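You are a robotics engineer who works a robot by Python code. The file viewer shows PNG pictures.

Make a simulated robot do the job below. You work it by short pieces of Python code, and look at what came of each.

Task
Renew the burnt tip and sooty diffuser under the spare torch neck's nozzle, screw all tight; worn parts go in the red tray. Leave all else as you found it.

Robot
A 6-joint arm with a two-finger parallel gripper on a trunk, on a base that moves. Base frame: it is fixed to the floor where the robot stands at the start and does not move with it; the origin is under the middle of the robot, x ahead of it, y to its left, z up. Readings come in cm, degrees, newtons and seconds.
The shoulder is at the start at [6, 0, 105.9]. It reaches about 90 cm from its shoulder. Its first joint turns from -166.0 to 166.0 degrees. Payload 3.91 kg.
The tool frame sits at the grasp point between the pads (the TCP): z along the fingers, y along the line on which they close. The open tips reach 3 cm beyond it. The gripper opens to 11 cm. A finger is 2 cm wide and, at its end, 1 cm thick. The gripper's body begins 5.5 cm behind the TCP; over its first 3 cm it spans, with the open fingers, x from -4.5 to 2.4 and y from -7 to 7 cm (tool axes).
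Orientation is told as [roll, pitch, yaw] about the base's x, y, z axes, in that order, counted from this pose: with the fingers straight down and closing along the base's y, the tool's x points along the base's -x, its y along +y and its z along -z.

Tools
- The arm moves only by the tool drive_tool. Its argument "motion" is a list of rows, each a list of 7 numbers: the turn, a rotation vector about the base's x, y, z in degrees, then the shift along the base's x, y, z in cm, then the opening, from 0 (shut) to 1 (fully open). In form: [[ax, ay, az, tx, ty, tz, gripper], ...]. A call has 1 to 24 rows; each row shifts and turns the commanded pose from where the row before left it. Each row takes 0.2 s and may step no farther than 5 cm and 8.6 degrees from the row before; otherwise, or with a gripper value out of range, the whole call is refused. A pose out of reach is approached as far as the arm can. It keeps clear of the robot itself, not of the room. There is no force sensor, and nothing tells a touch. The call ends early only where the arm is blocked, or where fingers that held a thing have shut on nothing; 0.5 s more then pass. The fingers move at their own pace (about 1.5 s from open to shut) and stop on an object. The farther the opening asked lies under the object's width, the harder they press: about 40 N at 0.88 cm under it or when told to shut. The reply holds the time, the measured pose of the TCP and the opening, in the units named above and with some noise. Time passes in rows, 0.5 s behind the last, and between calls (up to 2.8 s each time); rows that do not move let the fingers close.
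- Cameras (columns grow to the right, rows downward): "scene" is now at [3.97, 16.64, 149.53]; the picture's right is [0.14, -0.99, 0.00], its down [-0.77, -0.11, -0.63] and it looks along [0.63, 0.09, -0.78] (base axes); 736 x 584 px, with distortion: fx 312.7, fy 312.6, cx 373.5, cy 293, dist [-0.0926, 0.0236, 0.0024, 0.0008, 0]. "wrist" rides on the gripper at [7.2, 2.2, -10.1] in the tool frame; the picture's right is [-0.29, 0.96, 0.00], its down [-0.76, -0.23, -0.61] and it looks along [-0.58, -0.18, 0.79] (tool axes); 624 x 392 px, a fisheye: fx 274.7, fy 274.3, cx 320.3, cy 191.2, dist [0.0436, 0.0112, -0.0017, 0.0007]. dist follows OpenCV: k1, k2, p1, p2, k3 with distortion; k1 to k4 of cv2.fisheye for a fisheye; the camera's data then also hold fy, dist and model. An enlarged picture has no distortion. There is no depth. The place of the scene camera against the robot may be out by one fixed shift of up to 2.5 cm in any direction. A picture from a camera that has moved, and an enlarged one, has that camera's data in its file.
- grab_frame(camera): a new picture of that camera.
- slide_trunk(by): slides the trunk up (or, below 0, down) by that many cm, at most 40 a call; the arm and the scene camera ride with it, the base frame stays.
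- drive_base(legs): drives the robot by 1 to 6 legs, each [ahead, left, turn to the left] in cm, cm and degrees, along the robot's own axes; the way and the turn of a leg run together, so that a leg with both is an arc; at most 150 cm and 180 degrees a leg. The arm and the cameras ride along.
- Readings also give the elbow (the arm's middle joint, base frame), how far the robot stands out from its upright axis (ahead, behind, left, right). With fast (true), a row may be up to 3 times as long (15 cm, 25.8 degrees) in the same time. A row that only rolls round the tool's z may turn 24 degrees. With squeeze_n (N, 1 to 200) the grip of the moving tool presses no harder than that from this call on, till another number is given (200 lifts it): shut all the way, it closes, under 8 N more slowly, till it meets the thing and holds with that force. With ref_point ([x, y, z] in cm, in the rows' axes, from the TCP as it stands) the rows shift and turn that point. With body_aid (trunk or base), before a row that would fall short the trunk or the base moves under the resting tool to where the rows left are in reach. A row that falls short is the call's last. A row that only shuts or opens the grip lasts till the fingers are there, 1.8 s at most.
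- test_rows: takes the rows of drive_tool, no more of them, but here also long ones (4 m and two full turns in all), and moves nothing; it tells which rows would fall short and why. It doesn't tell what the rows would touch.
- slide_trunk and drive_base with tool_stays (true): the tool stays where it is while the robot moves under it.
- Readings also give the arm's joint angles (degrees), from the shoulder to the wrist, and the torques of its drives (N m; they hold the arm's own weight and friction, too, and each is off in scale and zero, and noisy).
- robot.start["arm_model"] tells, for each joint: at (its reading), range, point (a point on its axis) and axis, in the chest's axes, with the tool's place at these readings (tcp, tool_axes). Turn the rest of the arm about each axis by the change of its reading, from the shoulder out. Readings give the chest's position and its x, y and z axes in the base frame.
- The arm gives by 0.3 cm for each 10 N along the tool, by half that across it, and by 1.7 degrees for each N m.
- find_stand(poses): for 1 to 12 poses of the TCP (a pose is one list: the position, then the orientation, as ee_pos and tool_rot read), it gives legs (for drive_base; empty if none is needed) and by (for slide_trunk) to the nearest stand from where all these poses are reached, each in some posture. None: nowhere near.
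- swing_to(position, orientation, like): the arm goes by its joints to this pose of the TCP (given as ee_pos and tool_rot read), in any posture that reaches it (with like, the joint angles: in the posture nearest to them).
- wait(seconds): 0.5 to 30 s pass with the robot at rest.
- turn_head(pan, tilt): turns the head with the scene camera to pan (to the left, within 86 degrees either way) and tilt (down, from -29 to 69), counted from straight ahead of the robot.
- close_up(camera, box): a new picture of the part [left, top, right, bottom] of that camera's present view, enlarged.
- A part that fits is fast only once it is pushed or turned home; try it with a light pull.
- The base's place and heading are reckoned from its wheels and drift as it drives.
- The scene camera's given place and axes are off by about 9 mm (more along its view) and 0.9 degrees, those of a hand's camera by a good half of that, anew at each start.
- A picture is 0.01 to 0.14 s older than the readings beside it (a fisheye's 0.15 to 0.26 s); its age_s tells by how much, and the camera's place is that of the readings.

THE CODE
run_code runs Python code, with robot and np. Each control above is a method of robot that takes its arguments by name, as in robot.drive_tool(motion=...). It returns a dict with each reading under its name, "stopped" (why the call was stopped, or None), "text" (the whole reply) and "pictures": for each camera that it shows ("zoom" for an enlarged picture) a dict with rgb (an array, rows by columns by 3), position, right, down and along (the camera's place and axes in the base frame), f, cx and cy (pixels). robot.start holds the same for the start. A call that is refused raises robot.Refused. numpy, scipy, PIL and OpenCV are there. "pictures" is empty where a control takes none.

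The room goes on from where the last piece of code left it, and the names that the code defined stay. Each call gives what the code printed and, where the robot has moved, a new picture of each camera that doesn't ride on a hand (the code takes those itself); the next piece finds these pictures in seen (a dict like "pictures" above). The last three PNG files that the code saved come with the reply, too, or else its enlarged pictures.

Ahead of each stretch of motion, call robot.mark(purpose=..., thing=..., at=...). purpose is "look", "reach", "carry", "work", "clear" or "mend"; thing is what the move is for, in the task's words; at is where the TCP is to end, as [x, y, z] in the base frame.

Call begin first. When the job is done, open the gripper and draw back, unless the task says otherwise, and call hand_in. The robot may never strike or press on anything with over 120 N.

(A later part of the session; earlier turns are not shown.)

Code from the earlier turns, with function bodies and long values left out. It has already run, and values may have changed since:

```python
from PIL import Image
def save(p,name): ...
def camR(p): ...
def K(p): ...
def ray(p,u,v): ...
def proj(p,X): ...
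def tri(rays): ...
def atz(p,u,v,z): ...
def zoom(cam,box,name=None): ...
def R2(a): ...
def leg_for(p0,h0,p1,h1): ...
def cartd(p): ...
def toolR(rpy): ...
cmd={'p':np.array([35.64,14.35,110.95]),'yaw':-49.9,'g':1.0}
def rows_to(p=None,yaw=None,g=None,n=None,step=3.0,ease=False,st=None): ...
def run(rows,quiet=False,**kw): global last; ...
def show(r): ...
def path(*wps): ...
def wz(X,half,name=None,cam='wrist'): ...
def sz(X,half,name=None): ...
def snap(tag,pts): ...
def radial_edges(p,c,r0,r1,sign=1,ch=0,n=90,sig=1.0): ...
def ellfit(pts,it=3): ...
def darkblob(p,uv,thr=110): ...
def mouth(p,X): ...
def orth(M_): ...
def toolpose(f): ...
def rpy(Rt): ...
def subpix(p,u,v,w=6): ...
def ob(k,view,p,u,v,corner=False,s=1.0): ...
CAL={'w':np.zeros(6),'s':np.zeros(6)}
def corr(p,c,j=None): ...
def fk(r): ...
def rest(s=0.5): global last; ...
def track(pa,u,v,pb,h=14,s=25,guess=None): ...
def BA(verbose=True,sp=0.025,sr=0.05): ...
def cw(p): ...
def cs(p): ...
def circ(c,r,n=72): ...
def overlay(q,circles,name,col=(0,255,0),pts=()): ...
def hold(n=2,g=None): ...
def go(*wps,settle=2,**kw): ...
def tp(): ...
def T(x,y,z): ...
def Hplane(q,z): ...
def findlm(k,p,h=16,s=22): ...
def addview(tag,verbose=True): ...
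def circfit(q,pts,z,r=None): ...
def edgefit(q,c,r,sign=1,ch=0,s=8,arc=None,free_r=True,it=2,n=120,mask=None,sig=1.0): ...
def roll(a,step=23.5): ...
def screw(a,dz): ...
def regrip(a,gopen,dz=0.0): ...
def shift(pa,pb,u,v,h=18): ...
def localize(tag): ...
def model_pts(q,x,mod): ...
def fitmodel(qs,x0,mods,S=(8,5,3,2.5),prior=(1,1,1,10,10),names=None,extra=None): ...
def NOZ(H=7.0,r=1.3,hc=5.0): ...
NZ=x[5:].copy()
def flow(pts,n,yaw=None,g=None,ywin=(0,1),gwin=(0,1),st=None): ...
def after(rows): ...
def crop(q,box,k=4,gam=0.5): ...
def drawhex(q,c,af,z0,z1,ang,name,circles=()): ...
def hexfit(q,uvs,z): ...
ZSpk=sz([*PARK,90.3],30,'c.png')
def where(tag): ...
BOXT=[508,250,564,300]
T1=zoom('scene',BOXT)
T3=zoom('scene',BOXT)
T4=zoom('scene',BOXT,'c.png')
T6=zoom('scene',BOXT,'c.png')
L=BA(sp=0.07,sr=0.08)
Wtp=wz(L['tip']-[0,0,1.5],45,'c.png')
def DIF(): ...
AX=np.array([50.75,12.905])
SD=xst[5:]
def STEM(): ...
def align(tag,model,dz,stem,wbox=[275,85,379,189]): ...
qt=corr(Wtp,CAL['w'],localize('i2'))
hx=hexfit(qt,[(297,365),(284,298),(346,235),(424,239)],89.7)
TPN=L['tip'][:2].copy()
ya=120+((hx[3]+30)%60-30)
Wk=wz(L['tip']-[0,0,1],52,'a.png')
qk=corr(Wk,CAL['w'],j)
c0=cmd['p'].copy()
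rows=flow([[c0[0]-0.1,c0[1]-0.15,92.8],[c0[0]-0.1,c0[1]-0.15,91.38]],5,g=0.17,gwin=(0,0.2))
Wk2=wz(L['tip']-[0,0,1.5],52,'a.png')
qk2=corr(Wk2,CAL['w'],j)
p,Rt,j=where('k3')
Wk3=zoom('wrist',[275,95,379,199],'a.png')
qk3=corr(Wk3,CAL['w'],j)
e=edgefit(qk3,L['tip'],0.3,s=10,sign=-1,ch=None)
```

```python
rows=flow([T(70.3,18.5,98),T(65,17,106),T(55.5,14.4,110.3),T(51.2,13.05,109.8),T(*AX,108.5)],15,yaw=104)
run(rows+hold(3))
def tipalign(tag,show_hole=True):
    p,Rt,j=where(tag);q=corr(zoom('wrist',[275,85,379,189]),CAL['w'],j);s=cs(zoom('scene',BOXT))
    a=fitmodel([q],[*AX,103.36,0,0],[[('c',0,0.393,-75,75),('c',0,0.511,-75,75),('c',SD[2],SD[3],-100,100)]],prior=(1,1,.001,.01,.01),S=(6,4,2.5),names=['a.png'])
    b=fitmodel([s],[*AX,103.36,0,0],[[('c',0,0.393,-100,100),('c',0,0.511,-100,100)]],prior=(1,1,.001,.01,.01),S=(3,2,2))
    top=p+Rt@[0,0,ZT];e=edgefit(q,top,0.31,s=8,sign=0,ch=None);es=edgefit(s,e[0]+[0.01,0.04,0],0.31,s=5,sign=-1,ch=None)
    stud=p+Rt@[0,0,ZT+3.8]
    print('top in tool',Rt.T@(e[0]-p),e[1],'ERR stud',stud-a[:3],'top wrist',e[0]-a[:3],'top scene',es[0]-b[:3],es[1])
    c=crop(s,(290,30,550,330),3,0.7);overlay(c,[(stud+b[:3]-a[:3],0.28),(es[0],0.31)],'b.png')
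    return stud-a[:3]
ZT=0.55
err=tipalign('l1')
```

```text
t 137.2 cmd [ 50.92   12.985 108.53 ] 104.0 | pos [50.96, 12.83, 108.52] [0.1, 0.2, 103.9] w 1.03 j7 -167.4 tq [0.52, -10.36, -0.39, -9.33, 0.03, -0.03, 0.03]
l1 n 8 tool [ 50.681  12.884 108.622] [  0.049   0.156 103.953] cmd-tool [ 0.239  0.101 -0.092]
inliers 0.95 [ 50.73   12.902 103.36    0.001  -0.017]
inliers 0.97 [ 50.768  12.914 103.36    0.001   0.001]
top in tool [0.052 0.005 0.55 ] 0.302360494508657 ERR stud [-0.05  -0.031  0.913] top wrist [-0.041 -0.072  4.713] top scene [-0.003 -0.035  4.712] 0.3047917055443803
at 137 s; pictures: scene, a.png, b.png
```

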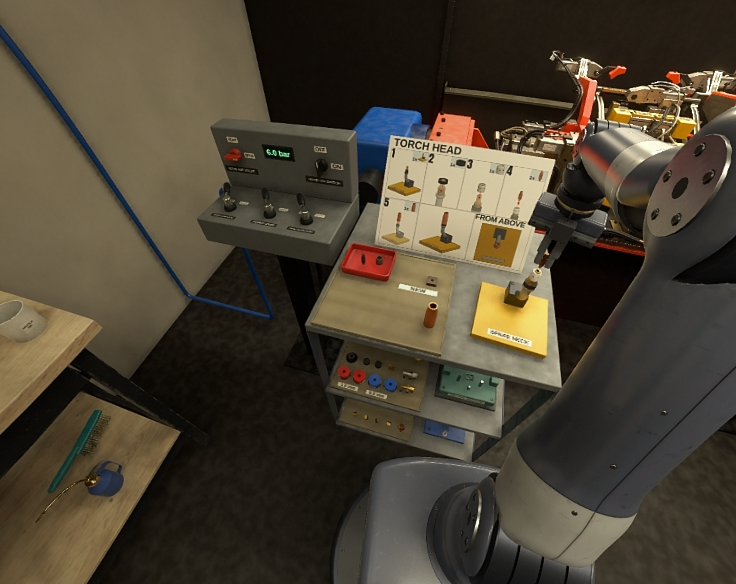

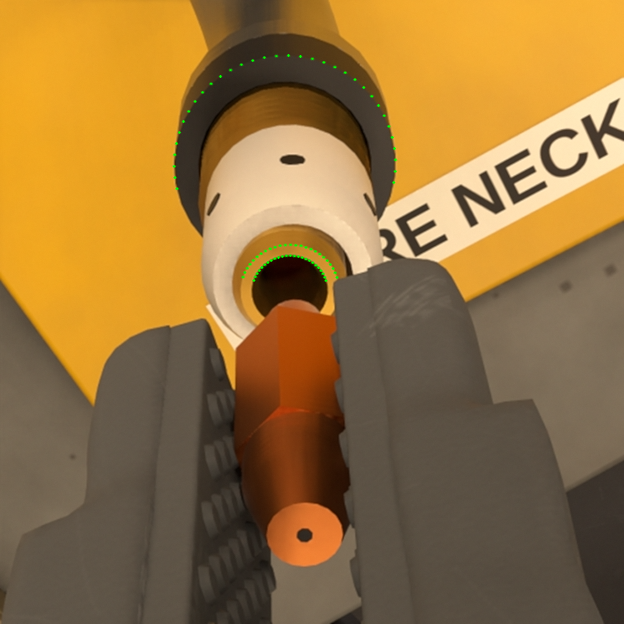

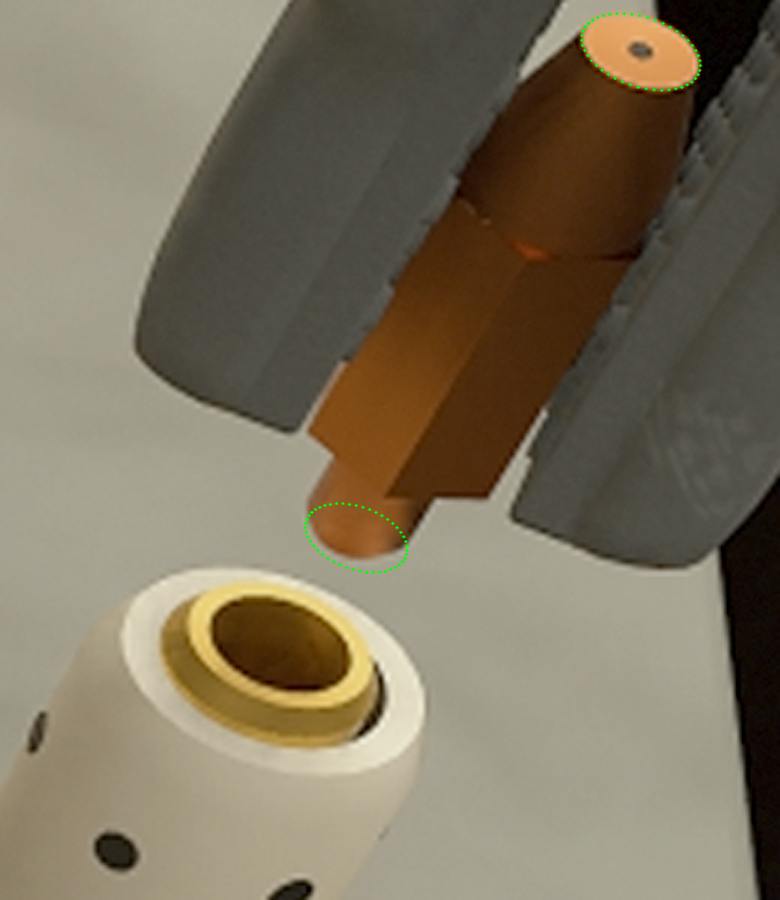

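```python
robot.mark(purpose='work',thing="new tip",at=[*map(float,AX),106.95])
run([[0,0,0,0.02/3,0.03/3,-0.22,0.0]]*3+hold(2))
err=tipalign('l2')
```

```text
t 138.3 cmd [ 50.94   13.015 107.87 ] 104.0 | pos [50.81, 12.91, 107.9] [0.1, 0.2, 103.9] w 1.03 j7 -167.4 tq [0.45, -10.52, -0.72, -8.66, 0.07, 0.0, 0.06]
l2 n 8 tool [ 50.754  12.894 107.924] [  0.086   0.134 103.964] cmd-tool [ 0.186  0.121 -0.054]
inliers 0.89 [ 50.747  12.901 103.359   0.015  -0.019]
inliers 0.94 [ 50.765  12.914 103.36    0.001   0.   ]
top in tool [0.052 0.005 0.55 ] 0.3023397434632113 ERR stud [ 0.003 -0.018  0.215] top wrist [ 0.014 -0.06   4.015] top scene [0.008 0.025 4.014] 0.30444778757029056
at 138 s; pictures: scene, a.png, b.png
```

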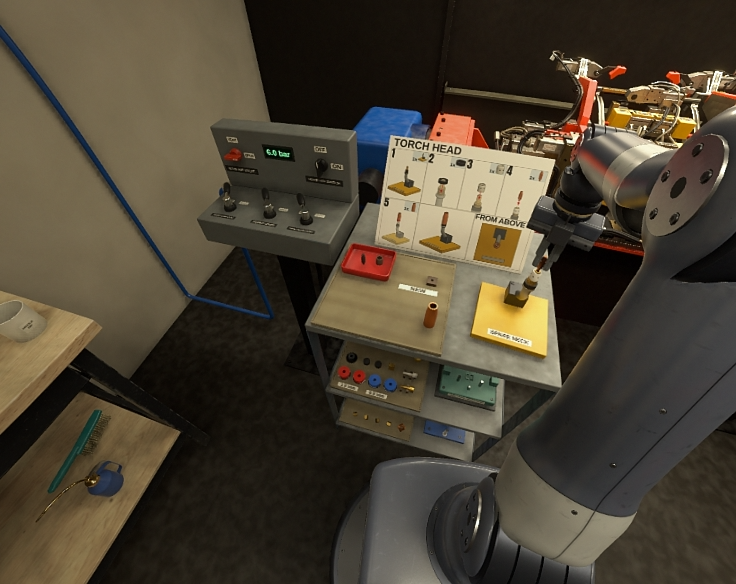

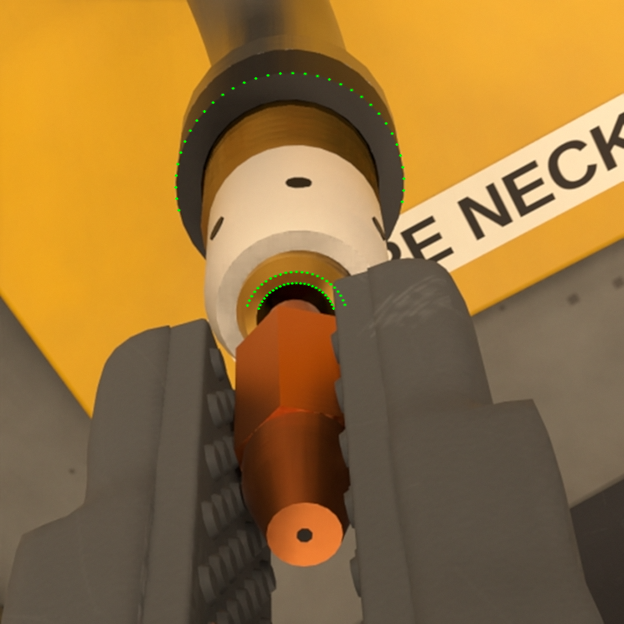

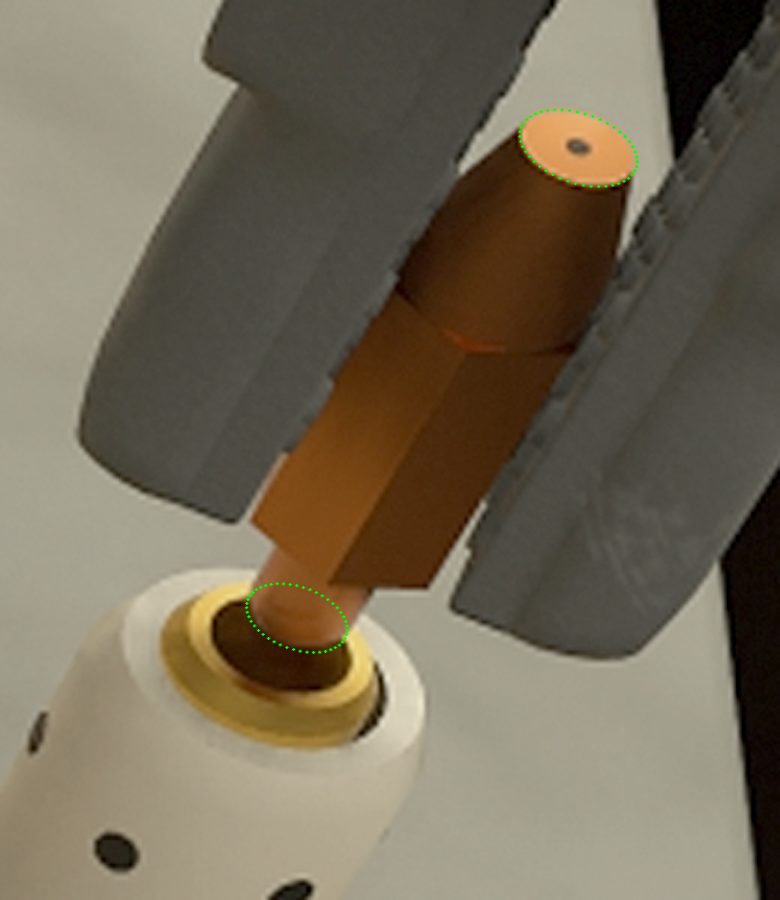

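```python
run([[0,0,0,0,0,-0.2,0.0]]*4+hold(2))
err=tipalign('l3')
```

```text
t 139.6 cmd [ 50.94   13.015 107.07 ] 104.0 | pos [50.9, 13.02, 107.26] [0.2, 0.1, 103.8] w 1.03 j7 -167.2 tq [-0.22, -8.92, -0.41, -8.03, 0.45, -0.49, -0.04]
l3 n 8 tool [ 50.726  12.948 107.242] [  0.174   0.02  103.929] cmd-tool [ 0.214  0.067 -0.172]
inliers 0.62 [ 50.73   12.899 103.359   0.002  -0.018]
inliers 0.9 [ 50.771  12.906 103.36   -0.      0.   ]
top in tool [0.058 0.009 0.55 ] 0.3025471989530137 ERR stud [-0.016  0.044 -0.467] top wrist [ 0.    -0.01   3.333] top scene [0.008 0.007 3.332] 0.3049666242322266
at 140 s; pictures: scene, a.png, b.png
```

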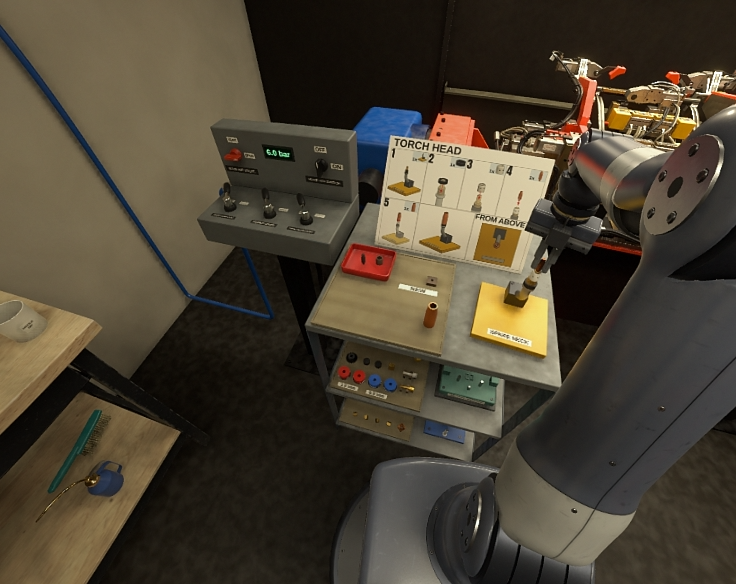

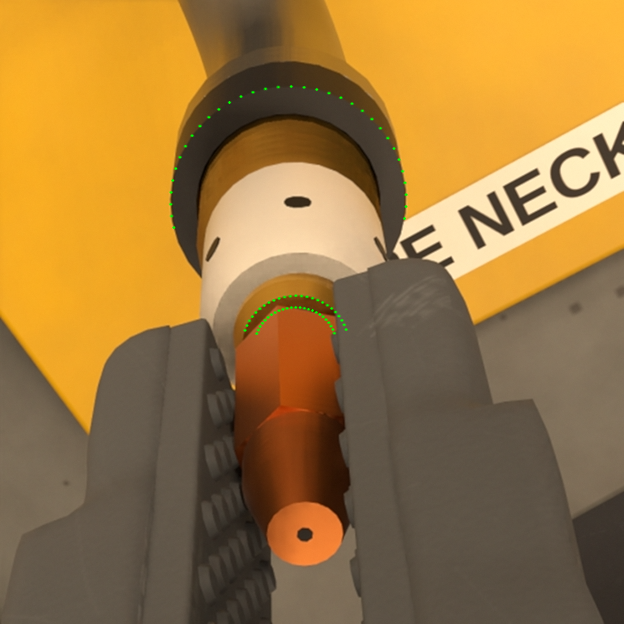

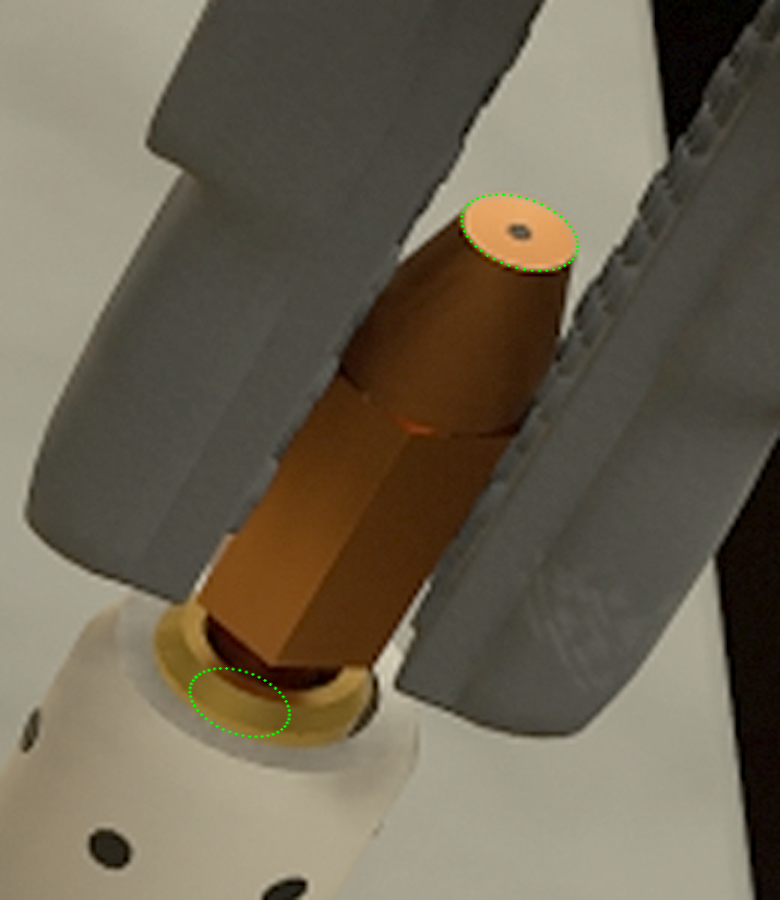

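```python
B0=zoom('scene',BOXT)
run([[0,0,-8.4,-0.04,-0.02,-0.02,0.0]]+screw(-291.6,-0.08)+hold(2),squeeze_n=200)
B1=zoom('scene',BOXT);err=tipalign('l4');print(shift(B0,B1,463,107,14),shift(B0,B1,300,470))
```

```text
t 143.3 cmd [ 50.9    12.995 106.97 ] -196.0 | pos [50.89, 12.79, 107.15] [0.1, -0.3, 163.9] w 1.03 j7 132.6 tq [0.39, -8.98, -0.7, -8.62, 0.44, -0.53, 0.02]
l4 n 4 tool [ 50.694  12.89  107.102] [ -0.038  -0.285 164.157] cmd-tool [ 0.206  0.105 -0.132]
inliers 0.44 [ 50.743  12.882 103.359   0.016  -0.016]
inliers 0.0 [ 50.75   12.905 103.36    0.      0.   ]
top in tool [0.049 0.004 0.55 ] 0.30066104950369915 ERR stud [-0.069  0.017 -0.607] top wrist [-0.005 -0.008  3.193] top scene [0.004 0.085 3.192] 0.3012635715127284
[29.244  8.904  0.171] [0.484 0.288 0.988]
at 143 s; pictures: scene, a.png, b.png
```

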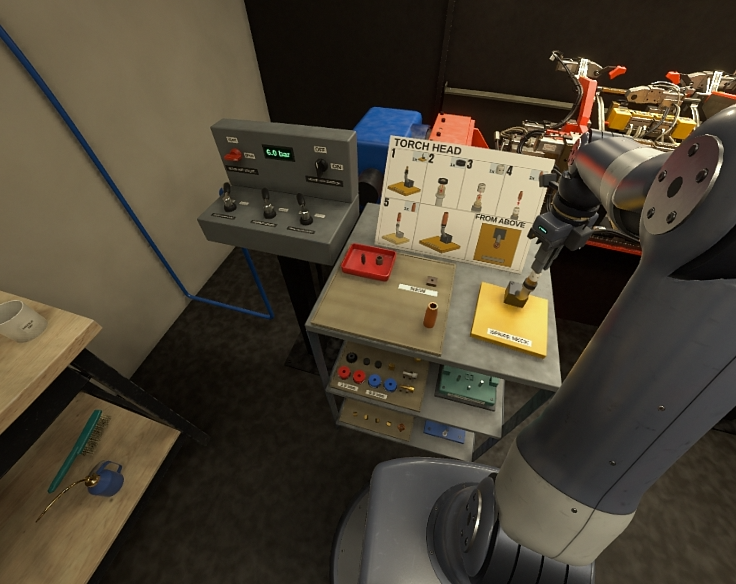

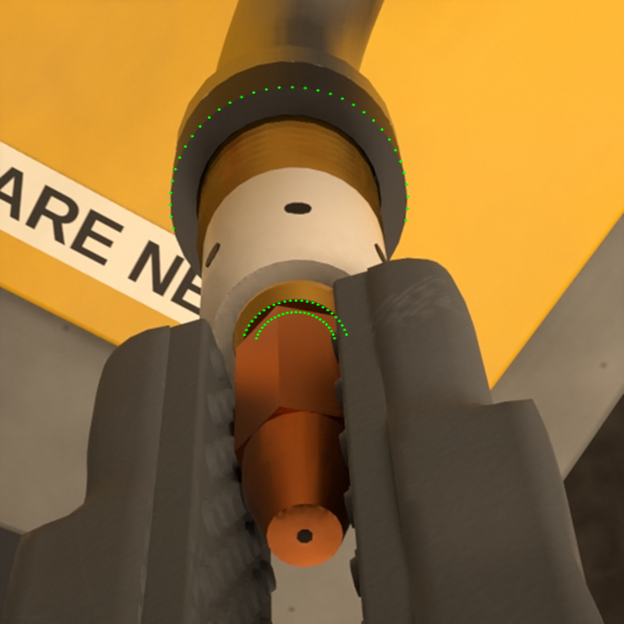

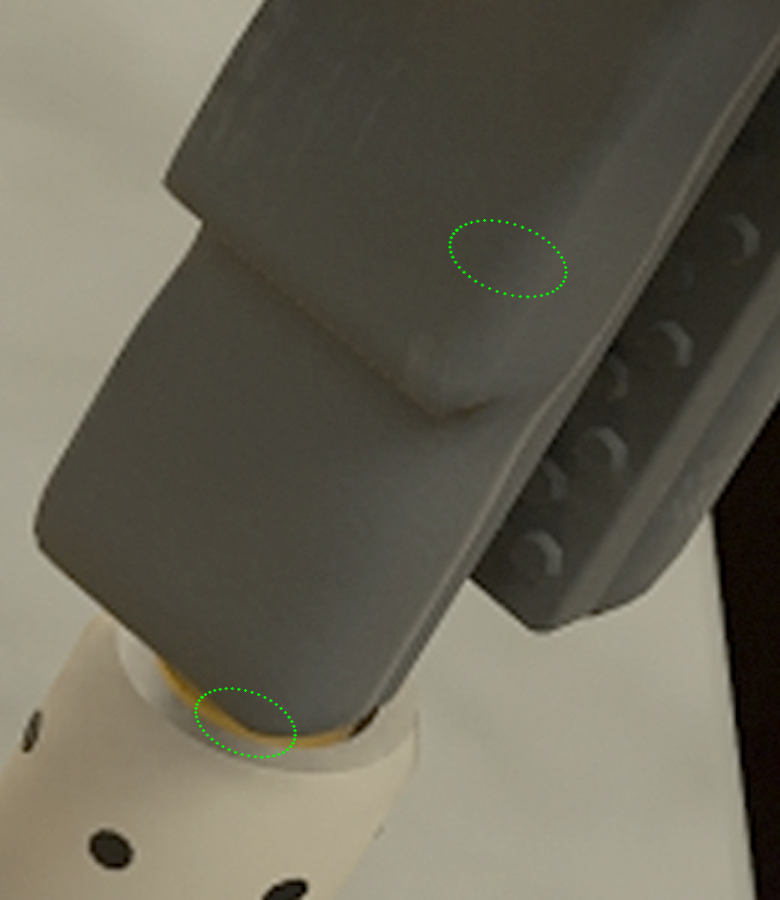

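```python
def toph(pic,z0):
    s=cs(pic);d=shift(T1,pic,300,470)[:2]
    e=edgefit(s,[*AX,z0],0.303,s=5,sign=0,ch=None,free_r=False);uv=e[2]-d
    a=proj(cs(T1),[*AX,106.4])[0];b=proj(cs(T1),[*AX,107.4])[0]-a
    return round(float(106.4+(uv-a)@b/(b@b)),3),uv
run([[0,0,0,0,0,0.1,0.0]]+regrip(300,0.18));B2=zoom('scene',BOXT)
run(screw(-300,-0.12));WB2=zoom('wrist',[275,85,379,189])
run(regrip(300,0.18));B3=zoom('scene',BOXT);WB3=zoom('wrist',[275,85,379,189],'a.png')
for n_,pic,z in (('old .8',T3,106.5),('old 1.63',T4,106.6),('old 2.47',T6,106.7),('new 0',B0,106.7),('new .83',B2,106.6),('new 1.67',B3,106.5)):print(n_,toph(pic,z))
Image.fromarray(np.hstack([crop(x,(330,80,510,310),3,0.6)['rgb'] for x in (T3,B3)])).save('b.png')
```

```text
t 147.4 cmd [ 50.9    12.995 107.07 ] 104.0 | pos [50.94, 12.8, 107.11] [0.1, -0.1, 103.7] w 1.02 j7 -167.2 tq [0.2, -10.59, -0.58, -8.92, 0.2, 0.05, 0.01]
t 151.0 cmd [ 50.9    12.995 106.95 ] -196.0 | pos [50.91, 12.89, 107.01] [-0.1, -0.1, 163.5] w 1.02 j7 132.9 tq [0.32, -9.25, -0.62, -7.77, 0.33, -0.25, 0.06]
t 154.9 cmd [ 50.9    12.995 106.95 ] 104.0 | pos [50.96, 12.92, 107.03] [0.3, -0.1, 103.7] w 1.02 j7 -167.2 tq [-0.48, -10.44, -0.63, -8.99, 0.51, -0.01, 0.08]
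old .8 (106.465, array([458.822, 118.035]))
old 1.63 (106.543, array([460.404, 114.409]))
old 2.47 (106.644, array([463.346, 110.238]))
new 0 (106.691, array([464.724, 108.305]))
new .83 (106.602, array([461.548, 111.614]))
new 1.67 (106.519, array([459.628, 115.346]))
at 155 s; pictures: scene, a.png, b.png
```

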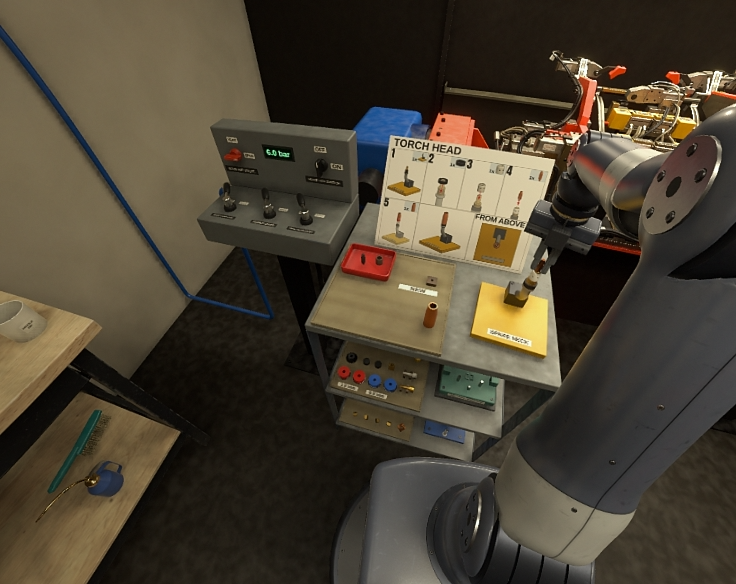

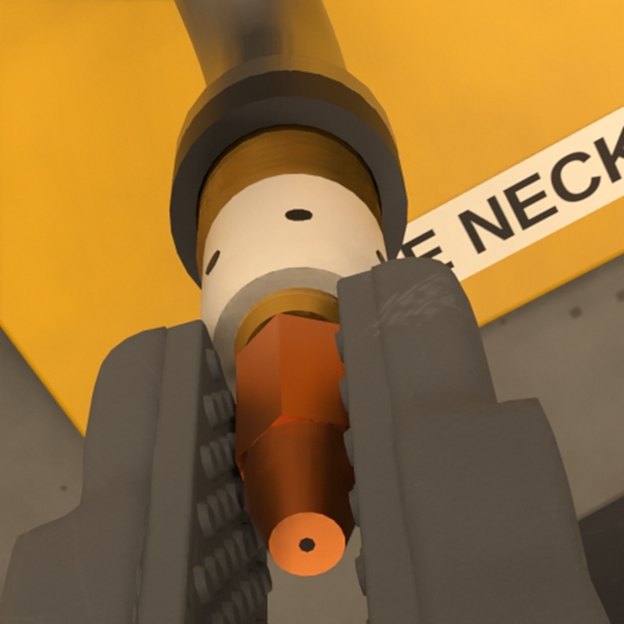

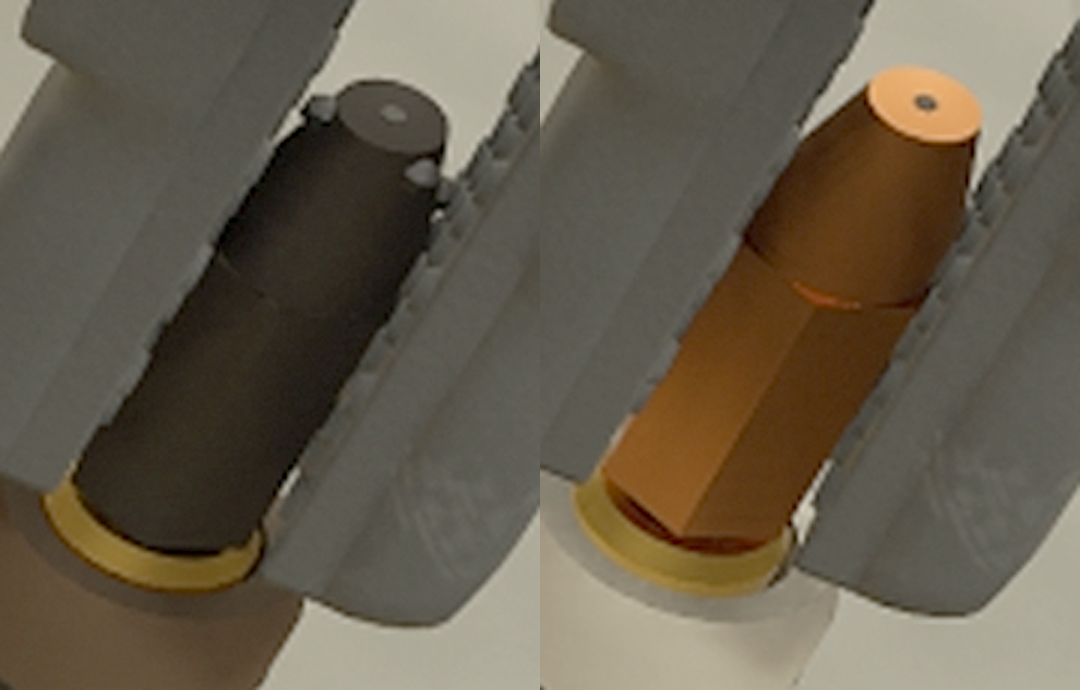

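```python
run([[0,0,-8.4,-0.03,-0.01,-0.03,0.0]]+screw(-291.6,-0.05))
run(regrip(300,0.18));B4=zoom('scene',BOXT);print(toph(B4,106.43));WB4=zoom('wrist',[275,85,379,189])
run(screw(-140,-0.03));WB5=zoom('wrist',[275,85,379,189],'a.png');zoom('scene',BOXT,'b.png');0
```

```text
t 158.5 cmd [ 50.87   12.985 106.87 ] -196.0 | pos [50.74, 12.93, 106.79] [-0.2, -0.2, 163.8] w 1.02 j7 132.7 tq [-0.01, -10.32, -0.55, -9.15, 0.19, -0.31, 0.0]
t 162.7 cmd [ 50.87   12.985 106.87 ] 104.0 | pos [50.77, 12.95, 106.84] [0.1, -0.1, 103.8] w 1.02 j7 -167.4 tq [0.72, -10.7, -0.68, -8.99, 0.06, 0.0, 0.08]
(106.452, array([458.884, 118.841]))
t 164.5 cmd [ 50.87   12.985 106.84 ] -36.0 | pos [50.78, 12.92, 106.8] [0.0, -0.1, -36.3] w 1.02 j7 -27.3 tq [1.06, -9.09, -0.32, -7.05, 0.05, 0.3, 0.07]
at 165 s; pictures: scene, a.png, b.png
```

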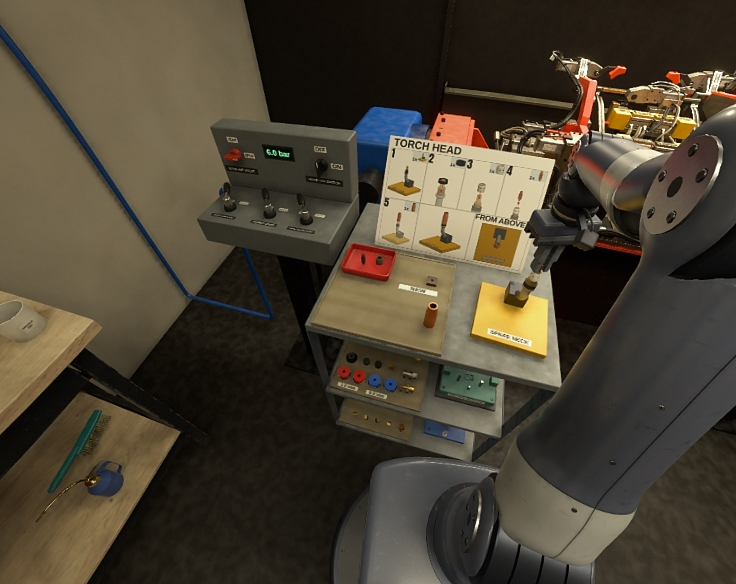

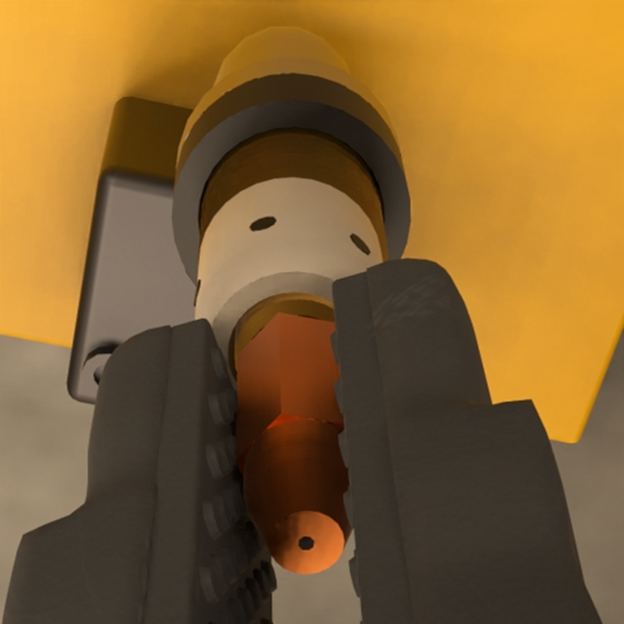

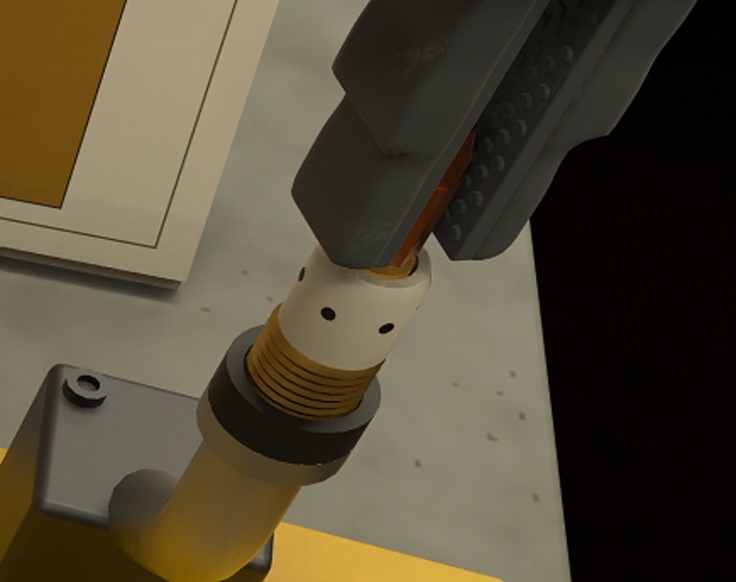

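```python
for i in range(13):
    r=run(roll(-12))
    if abs(r['joint torques'][-1])>0.18 or r['grip_width']>1.045 or r['stopped']: break
WB6=zoom('wrist',[275,85,379,189],'a.png');B6=zoom('scene',BOXT,'b.png');print(shift(T1,B6,85,386),shift(T1,B6,180,280))
```

```text
t 165.1 cmd [ 50.87   12.985 106.84 ] -48.0 | pos [50.78, 12.92, 106.8] [-0.1, -0.2, -48.2] w 1.02 j7 -15.4 tq [1.33, -9.35, -0.7, -6.06, -0.09, 0.9, 0.06]
t 165.6 cmd [ 50.87   12.985 106.84 ] -60.0 | pos [50.78, 12.92, 106.8] [0.0, -0.1, -60.3] w 1.02 j7 -3.3 tq [0.56, -10.02, -0.56, -7.74, 0.0, 0.39, 0.04]
t 166.2 cmd [ 50.87   12.985 106.84 ] -72.0 | pos [50.77, 12.92, 106.79] [0.0, 0.0, -72.2] w 1.02 j7 8.6 tq [0.76, -9.9, -0.72, -7.57, 0.17, 0.43, 0.02]
t 166.7 cmd [ 50.87   12.985 106.84 ] -84.0 | pos [50.77, 12.98, 106.79] [-0.2, -0.1, -84.0] w 1.0 j7 20.5 tq [-0.29, -9.95, -0.4, -7.57, 0.5, 0.27, 0.06]
t 167.2 cmd [ 50.87   12.985 106.84 ] -96.0 | pos [50.88, 13.06, 106.78] [-0.2, -0.1, -96.2] w 0.92 j7 33.0 tq [-0.37, -9.46, -0.47, -9.12, 0.3, -0.27, -0.03]
t 167.9 cmd [ 50.87   12.985 106.84 ] -108.0 | pos [50.9, 13.03, 106.78] [-0.2, -0.1, -108.0] w 0.9 j7 44.7 tq [0.8, -9.59, -0.44, -7.81, 0.18, 0.2, 0.14]
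t 168.4 cmd [ 50.87   12.985 106.84 ] -120.0 | pos [50.91, 12.93, 106.83] [0.0, 0.1, -120.0] w 0.94 j7 56.5 tq [2.2, -9.73, -0.23, -8.17, -0.33, 0.22, 0.16]
t 168.9 cmd [ 50.87   12.985 106.84 ] -132.0 | pos [50.95, 12.97, 106.83] [-0.1, 0.1, -131.9] w 1.02 j7 68.4 tq [1.81, -10.76, -0.82, -8.7, -0.17, 0.25, 0.15]
t 169.4 cmd [ 50.87   12.985 106.84 ] -144.0 | pos [50.91, 12.92, 106.83] [-0.1, 0.2, -144.2] w 1.01 j7 80.3 tq [1.64, -10.32, -0.37, -7.75, -0.28, 0.1, 0.08]
t 169.9 cmd [ 50.87   12.985 106.84 ] -156.0 | pos [50.86, 12.85, 106.9] [0.0, 0.1, -156.2] w 0.91 j7 92.4 tq [0.8, -10.08, -0.14, -7.54, 0.01, 0.23, -0.01]
t 170.4 cmd [ 50.87   12.985 106.84 ] -168.0 | pos [50.82, 12.84, 106.9] [-0.1, 0.2, -167.8] w 0.91 j7 103.9 tq [2.04, -9.71, -0.4, -8.34, -0.18, 0.15, 0.15]
t 171.0 cmd [ 50.87   12.985 106.84 ] -180.0 | pos [50.8, 12.94, 106.83] [-0.1, 0.3, -179.9] w 0.95 j7 116.0 tq [1.0, -10.08, -0.61, -7.95, 0.1, 0.1, 0.17]
t 171.5 cmd [ 50.87   12.985 106.84 ] -192.0 | pos [50.78, 12.96, 106.82] [0.0, 0.1, 168.0] w 0.99 j7 128.3 tq [0.71, -10.06, -0.58, -7.45, 0.09, 0.22, 0.13]
[ 0.452 -0.319  0.986] [ 0.216 -0.069  0.998]
at 172 s; pictures: scene, a.png, b.png
```

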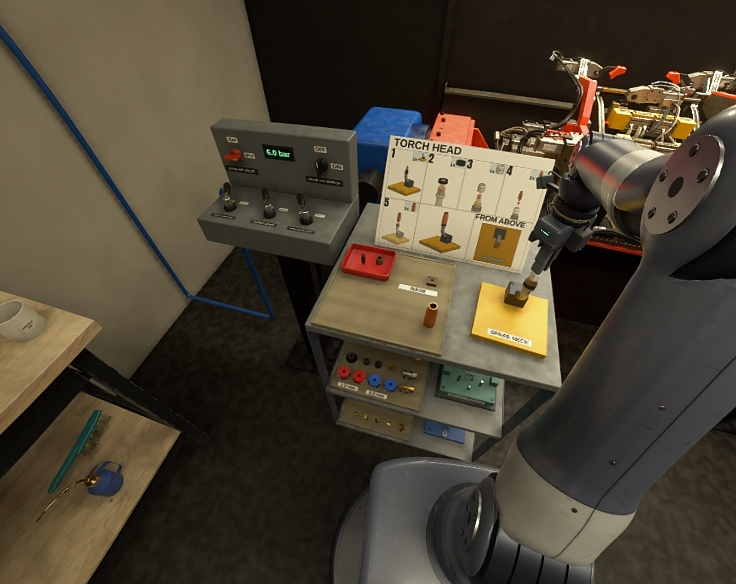

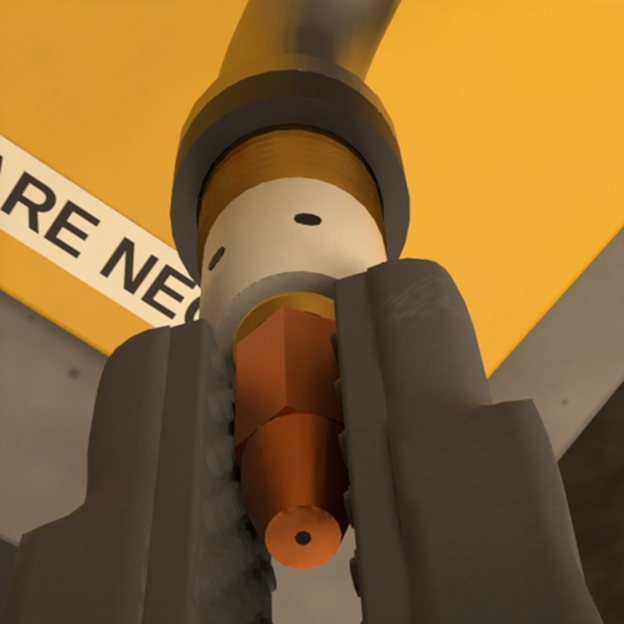

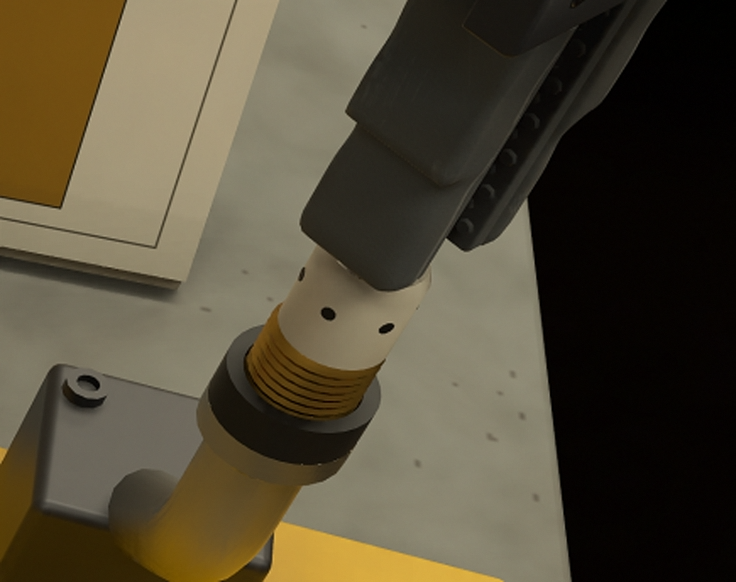

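```python
xp=fitmodel([cs(ZSpk)],[63.05,29.0,86.88,0,0],[NOZ(*NZ)],prior=(1,1,.01,.05,.05))
robot.mark(purpose='clear',thing="new tip",at=[*map(float,AX),106.85])
run(hold(1,0.38));p,Rt,j=where('m0');WB7=zoom('wrist',[275,85,379,189],'c.png');q7=corr(WB7,CAL['w'],j)
PK=xp[:2].copy()
robot.mark(purpose='reach',thing="nozzle",at=[*map(float,PK),91.2])
rows=flow([T(*AX,110.6),T(55,18.5,111.5),T(60.8,26.1,106),T(62.9,28.8,99.8),T(*PK,97.6)],18,yaw=-48,ywin=(0.05,1))
run(rows+hold(3));p,Rt,j=where('m1')
Wm=wz([*PK,92],55);qm=corr(Wm,CAL['w'],j)
xm=fitmodel([qm],xp,[NOZ(*NZ)],names=['a.png'],S=(12,8,5,3,2.5));print(xm[:3]-p)
```

```text
inliers 0.97 [63.128 29.061 86.831 -0.003  0.344]
t 172.3 cmd [ 50.87   12.985 106.84 ] -192.0 | pos [50.83, 12.97, 106.81] [-0.1, 0.1, 168.0] w 4.19 j7 128.4 tq [0.76, -10.23, -0.5, -9.02, 0.11, 0.06, 0.05]
m0 n 4 tool [ 50.704  12.936 106.84 ] [ -0.035  -0.028 167.871] cmd-tool [0.166 0.049 0.   ]
t 176.6 cmd [63.298 29.141 97.63 ] -48.0 | pos [63.49, 29.07, 97.61] [-0.1, 0.1, -48.1] w 4.19 j7 10.5 tq [0.51, -10.1, -0.77, -7.39, 0.06, 0.11, 0.07]
m1 n 6 tool [63.303 29.039 97.671] [ -0.107   0.157 -48.032] cmd-tool [-0.005  0.102 -0.041]
inliers 0.69 [63.069 29.005 86.847 -0.023  0.031]
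[ -0.233  -0.034 -10.824]
at 177 s; pictures: scene, c.png, a.png
```

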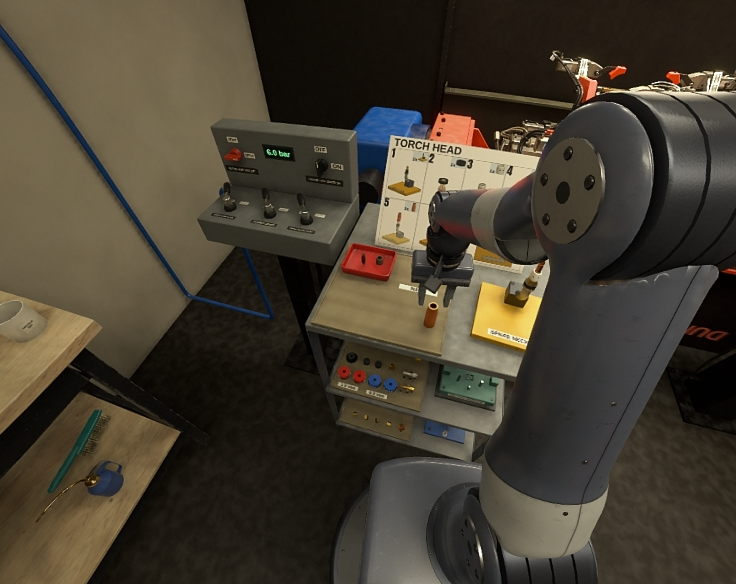

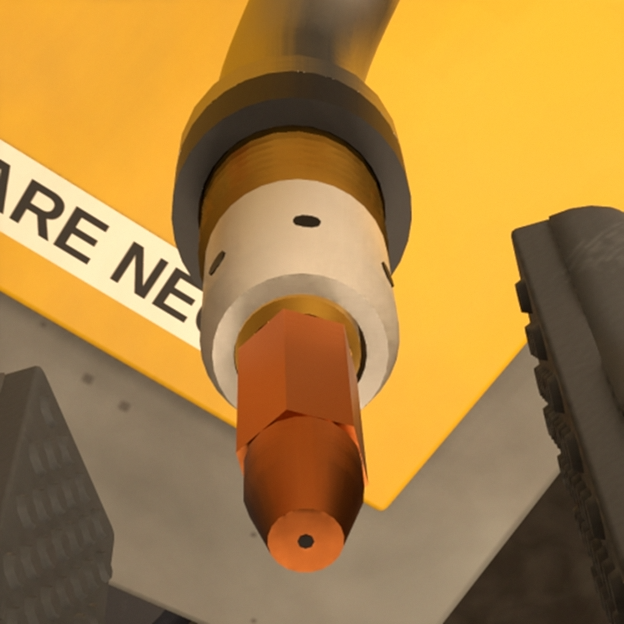

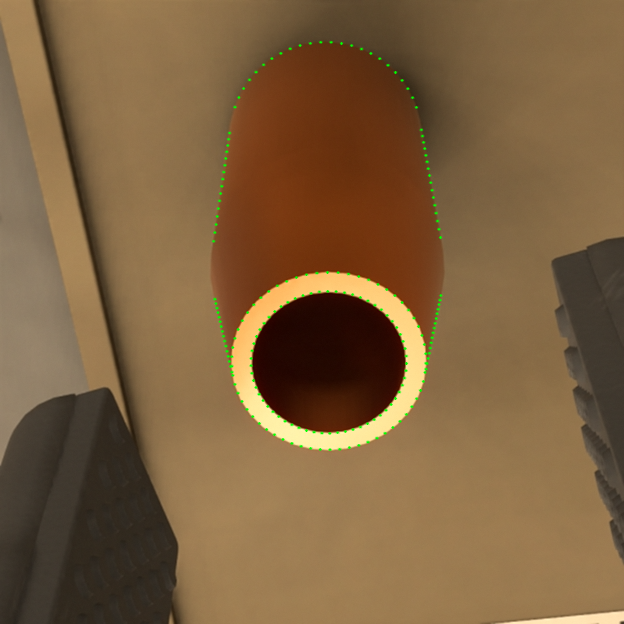

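```python
hexfit(q7,[(238,347),(286,308),(345,324)],103.37)
print('tip top',atz(q7,306,541,106.41))
B8=zoom('scene',BOXT,'b.png')
c0=cmd['p'].copy()
rows=flow([[c0[0]-0.1,c0[1]-0.03,94.5],[c0[0]-0.1,c0[1]-0.03,91.2]],6)
run(rows+hold(3));p,Rt,j=where('m2')
Wm2=wz([*PK,91],85);qm2=corr(Wm2,CAL['w'],j)
xm2=fitmodel([qm2],xm,[NOZ(*NZ)],names=['a.png'],S=(10,6,4,2.5),prior=(1,1,.03,.05,.05));print(xm2[:3]-p,Rt.T@(xm2[:3]+[0,0,3]-p))
```

```text
centre [50.745 12.906] R 0.5890503563736786 corner angle mod 60 43.73672040927716 0.00010437448689514236
tip top [ 50.764  12.901 106.41 ]
t 178.5 cmd [63.198 29.111 91.2  ] -48.0 | pos [63.31, 28.95, 91.18] [-0.1, 0.1, -48.1] w 4.19 j7 10.4 tq [0.54, -10.92, -0.85, -6.5, 0.06, 0.13, -0.01]
m2 n 4 tool [63.097 29.032 91.252] [ -0.092   0.148 -48.123] cmd-tool [ 0.101  0.079 -0.052]
inliers 0.93 [63.082 29.005 86.826  0.036 -0.062]
[-0.015 -0.027 -4.426] [-0.013 -0.027  1.426]
at 179 s; pictures: scene, b.png, a.png
```

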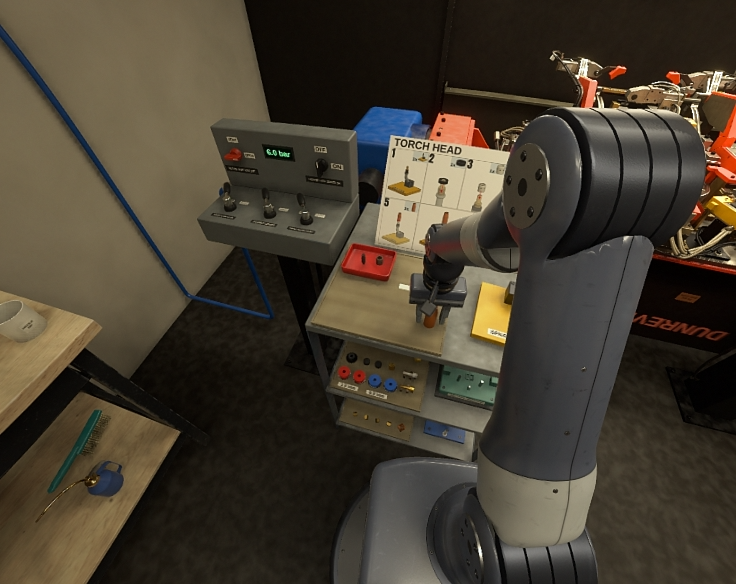

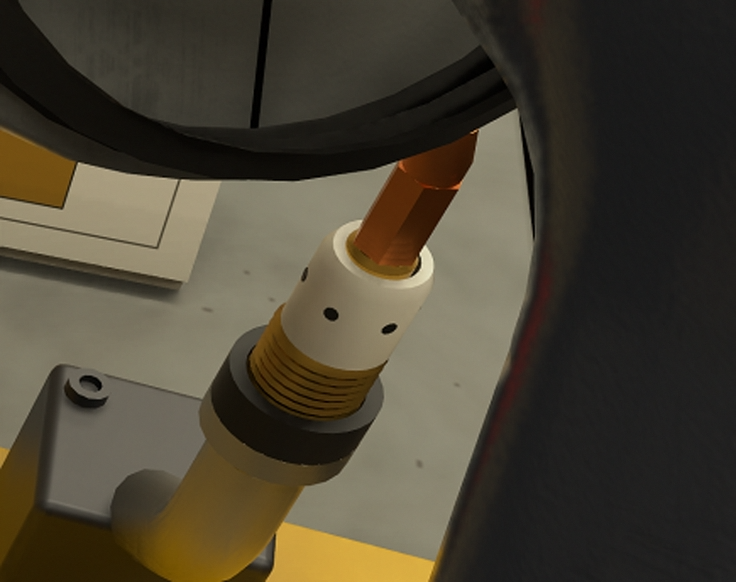

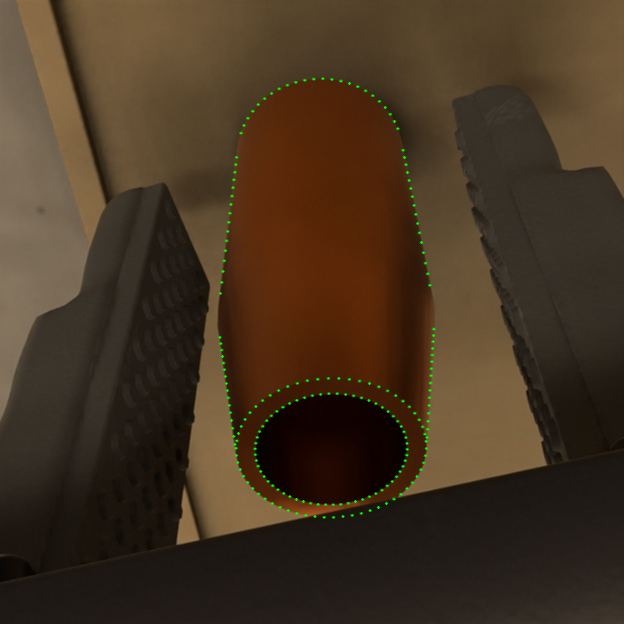

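```python
run(hold(1,0.0))
robot.mark(purpose='carry',thing="nozzle",at=[*map(float,AX),104.7])
c0=cmd['p'].copy()
rows=flow([[c0[0],c0[1],96],T(61.3,26.7,106),T(56,19.7,113),T(51.4,13.7,113.2),T(*AX,111.9)],19,yaw=104,ywin=(0.05,1))
run(rows+hold(3))
def nozalign(tag,stem,sbox=BOXT):
    p,Rt,j=where(tag);q=corr(zoom('wrist',[245,60,415,245]),CAL['w'],j);s=cs(zoom('scene',sbox))
    xd=fitmodel([q],[*(p+Rt@[0,0,ZN]),0,0],[NOZ(*NZ)],names=['a.png'],S=(10,6,4,2.5))
    xs=fitmodel([s],xd+[0.01,0.05,0,0,0],[[('c',0,NZ[1],-85,85),('s',0,NZ[1],1.2,NZ[1])]],names=['b.png'],prior=(1,1,0.002,0.05,0.05),S=(5,3,2))
    a=fitmodel([q],[*AX,103.36,0,0],[stem],prior=(1,1,.001,.01,.01),S=(5,3,2.5));b=fitmodel([s],[*AX,103.36,0,0],[stem],prior=(1,1,.001,.01,.01),S=(4,3,2))
    print('in tool',Rt.T@(xd[:3]-p),'tilt',xd[3:5],'bottom z',xd[2],'ERR wrist',(xd-a)[:2],'scene',(xs-b)[:2],'vs AX',xd[:2]-AX);return xd
ZN=4.42
INS=[('c',SD[2],SD[3],-100,100)]
xd=nozalign('n1',INS+[('c',3.04,0.303,0,360)],[508,240,572,300])
B9=zoom('scene',BOXT,'c.png');print(toph(B9,106.39))
```

```text
t 179.3 cmd [63.198 29.111 91.2  ] -48.0 | pos [63.29, 28.97, 91.13] [-0.1, 0.1, -48.1] w 2.65 j7 10.4 tq [1.19, -10.51, -0.58, -5.45, 0.03, 0.13, -0.01]
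t 183.8 cmd [ 50.92   12.985 111.93 ] 104.0 | pos [51.03, 13.07, 112.07] [0.0, 0.0, 103.7] w 2.65 j7 -167.3 tq [0.23, -10.17, -0.63, -9.99, 0.05, 0.15, 0.08]
n1 n 8 tool [ 50.811  12.913 112.036] [ -0.041  -0.003 103.825] cmd-tool [ 0.109  0.072 -0.106]
inliers 0.77 [ 50.807  12.943 107.671   0.024  -0.153]
inliers 0.89 [ 50.857  12.949 107.672   0.029  -0.189]
inliers 0.31 [ 50.737  12.915 103.36   -0.002   0.001]
inliers 0.55 [ 50.78   12.918 103.36    0.008   0.02 ]
in tool [-0.03  -0.     4.365] tilt [ 0.024 -0.153] bottom z 107.67081949910323 ERR wrist [0.07  0.028] scene [0.077 0.031] vs AX [0.057 0.038]
(106.4, array([457.141, 120.851]))
at 184 s; pictures: scene, a.png, b.png, c.png
```

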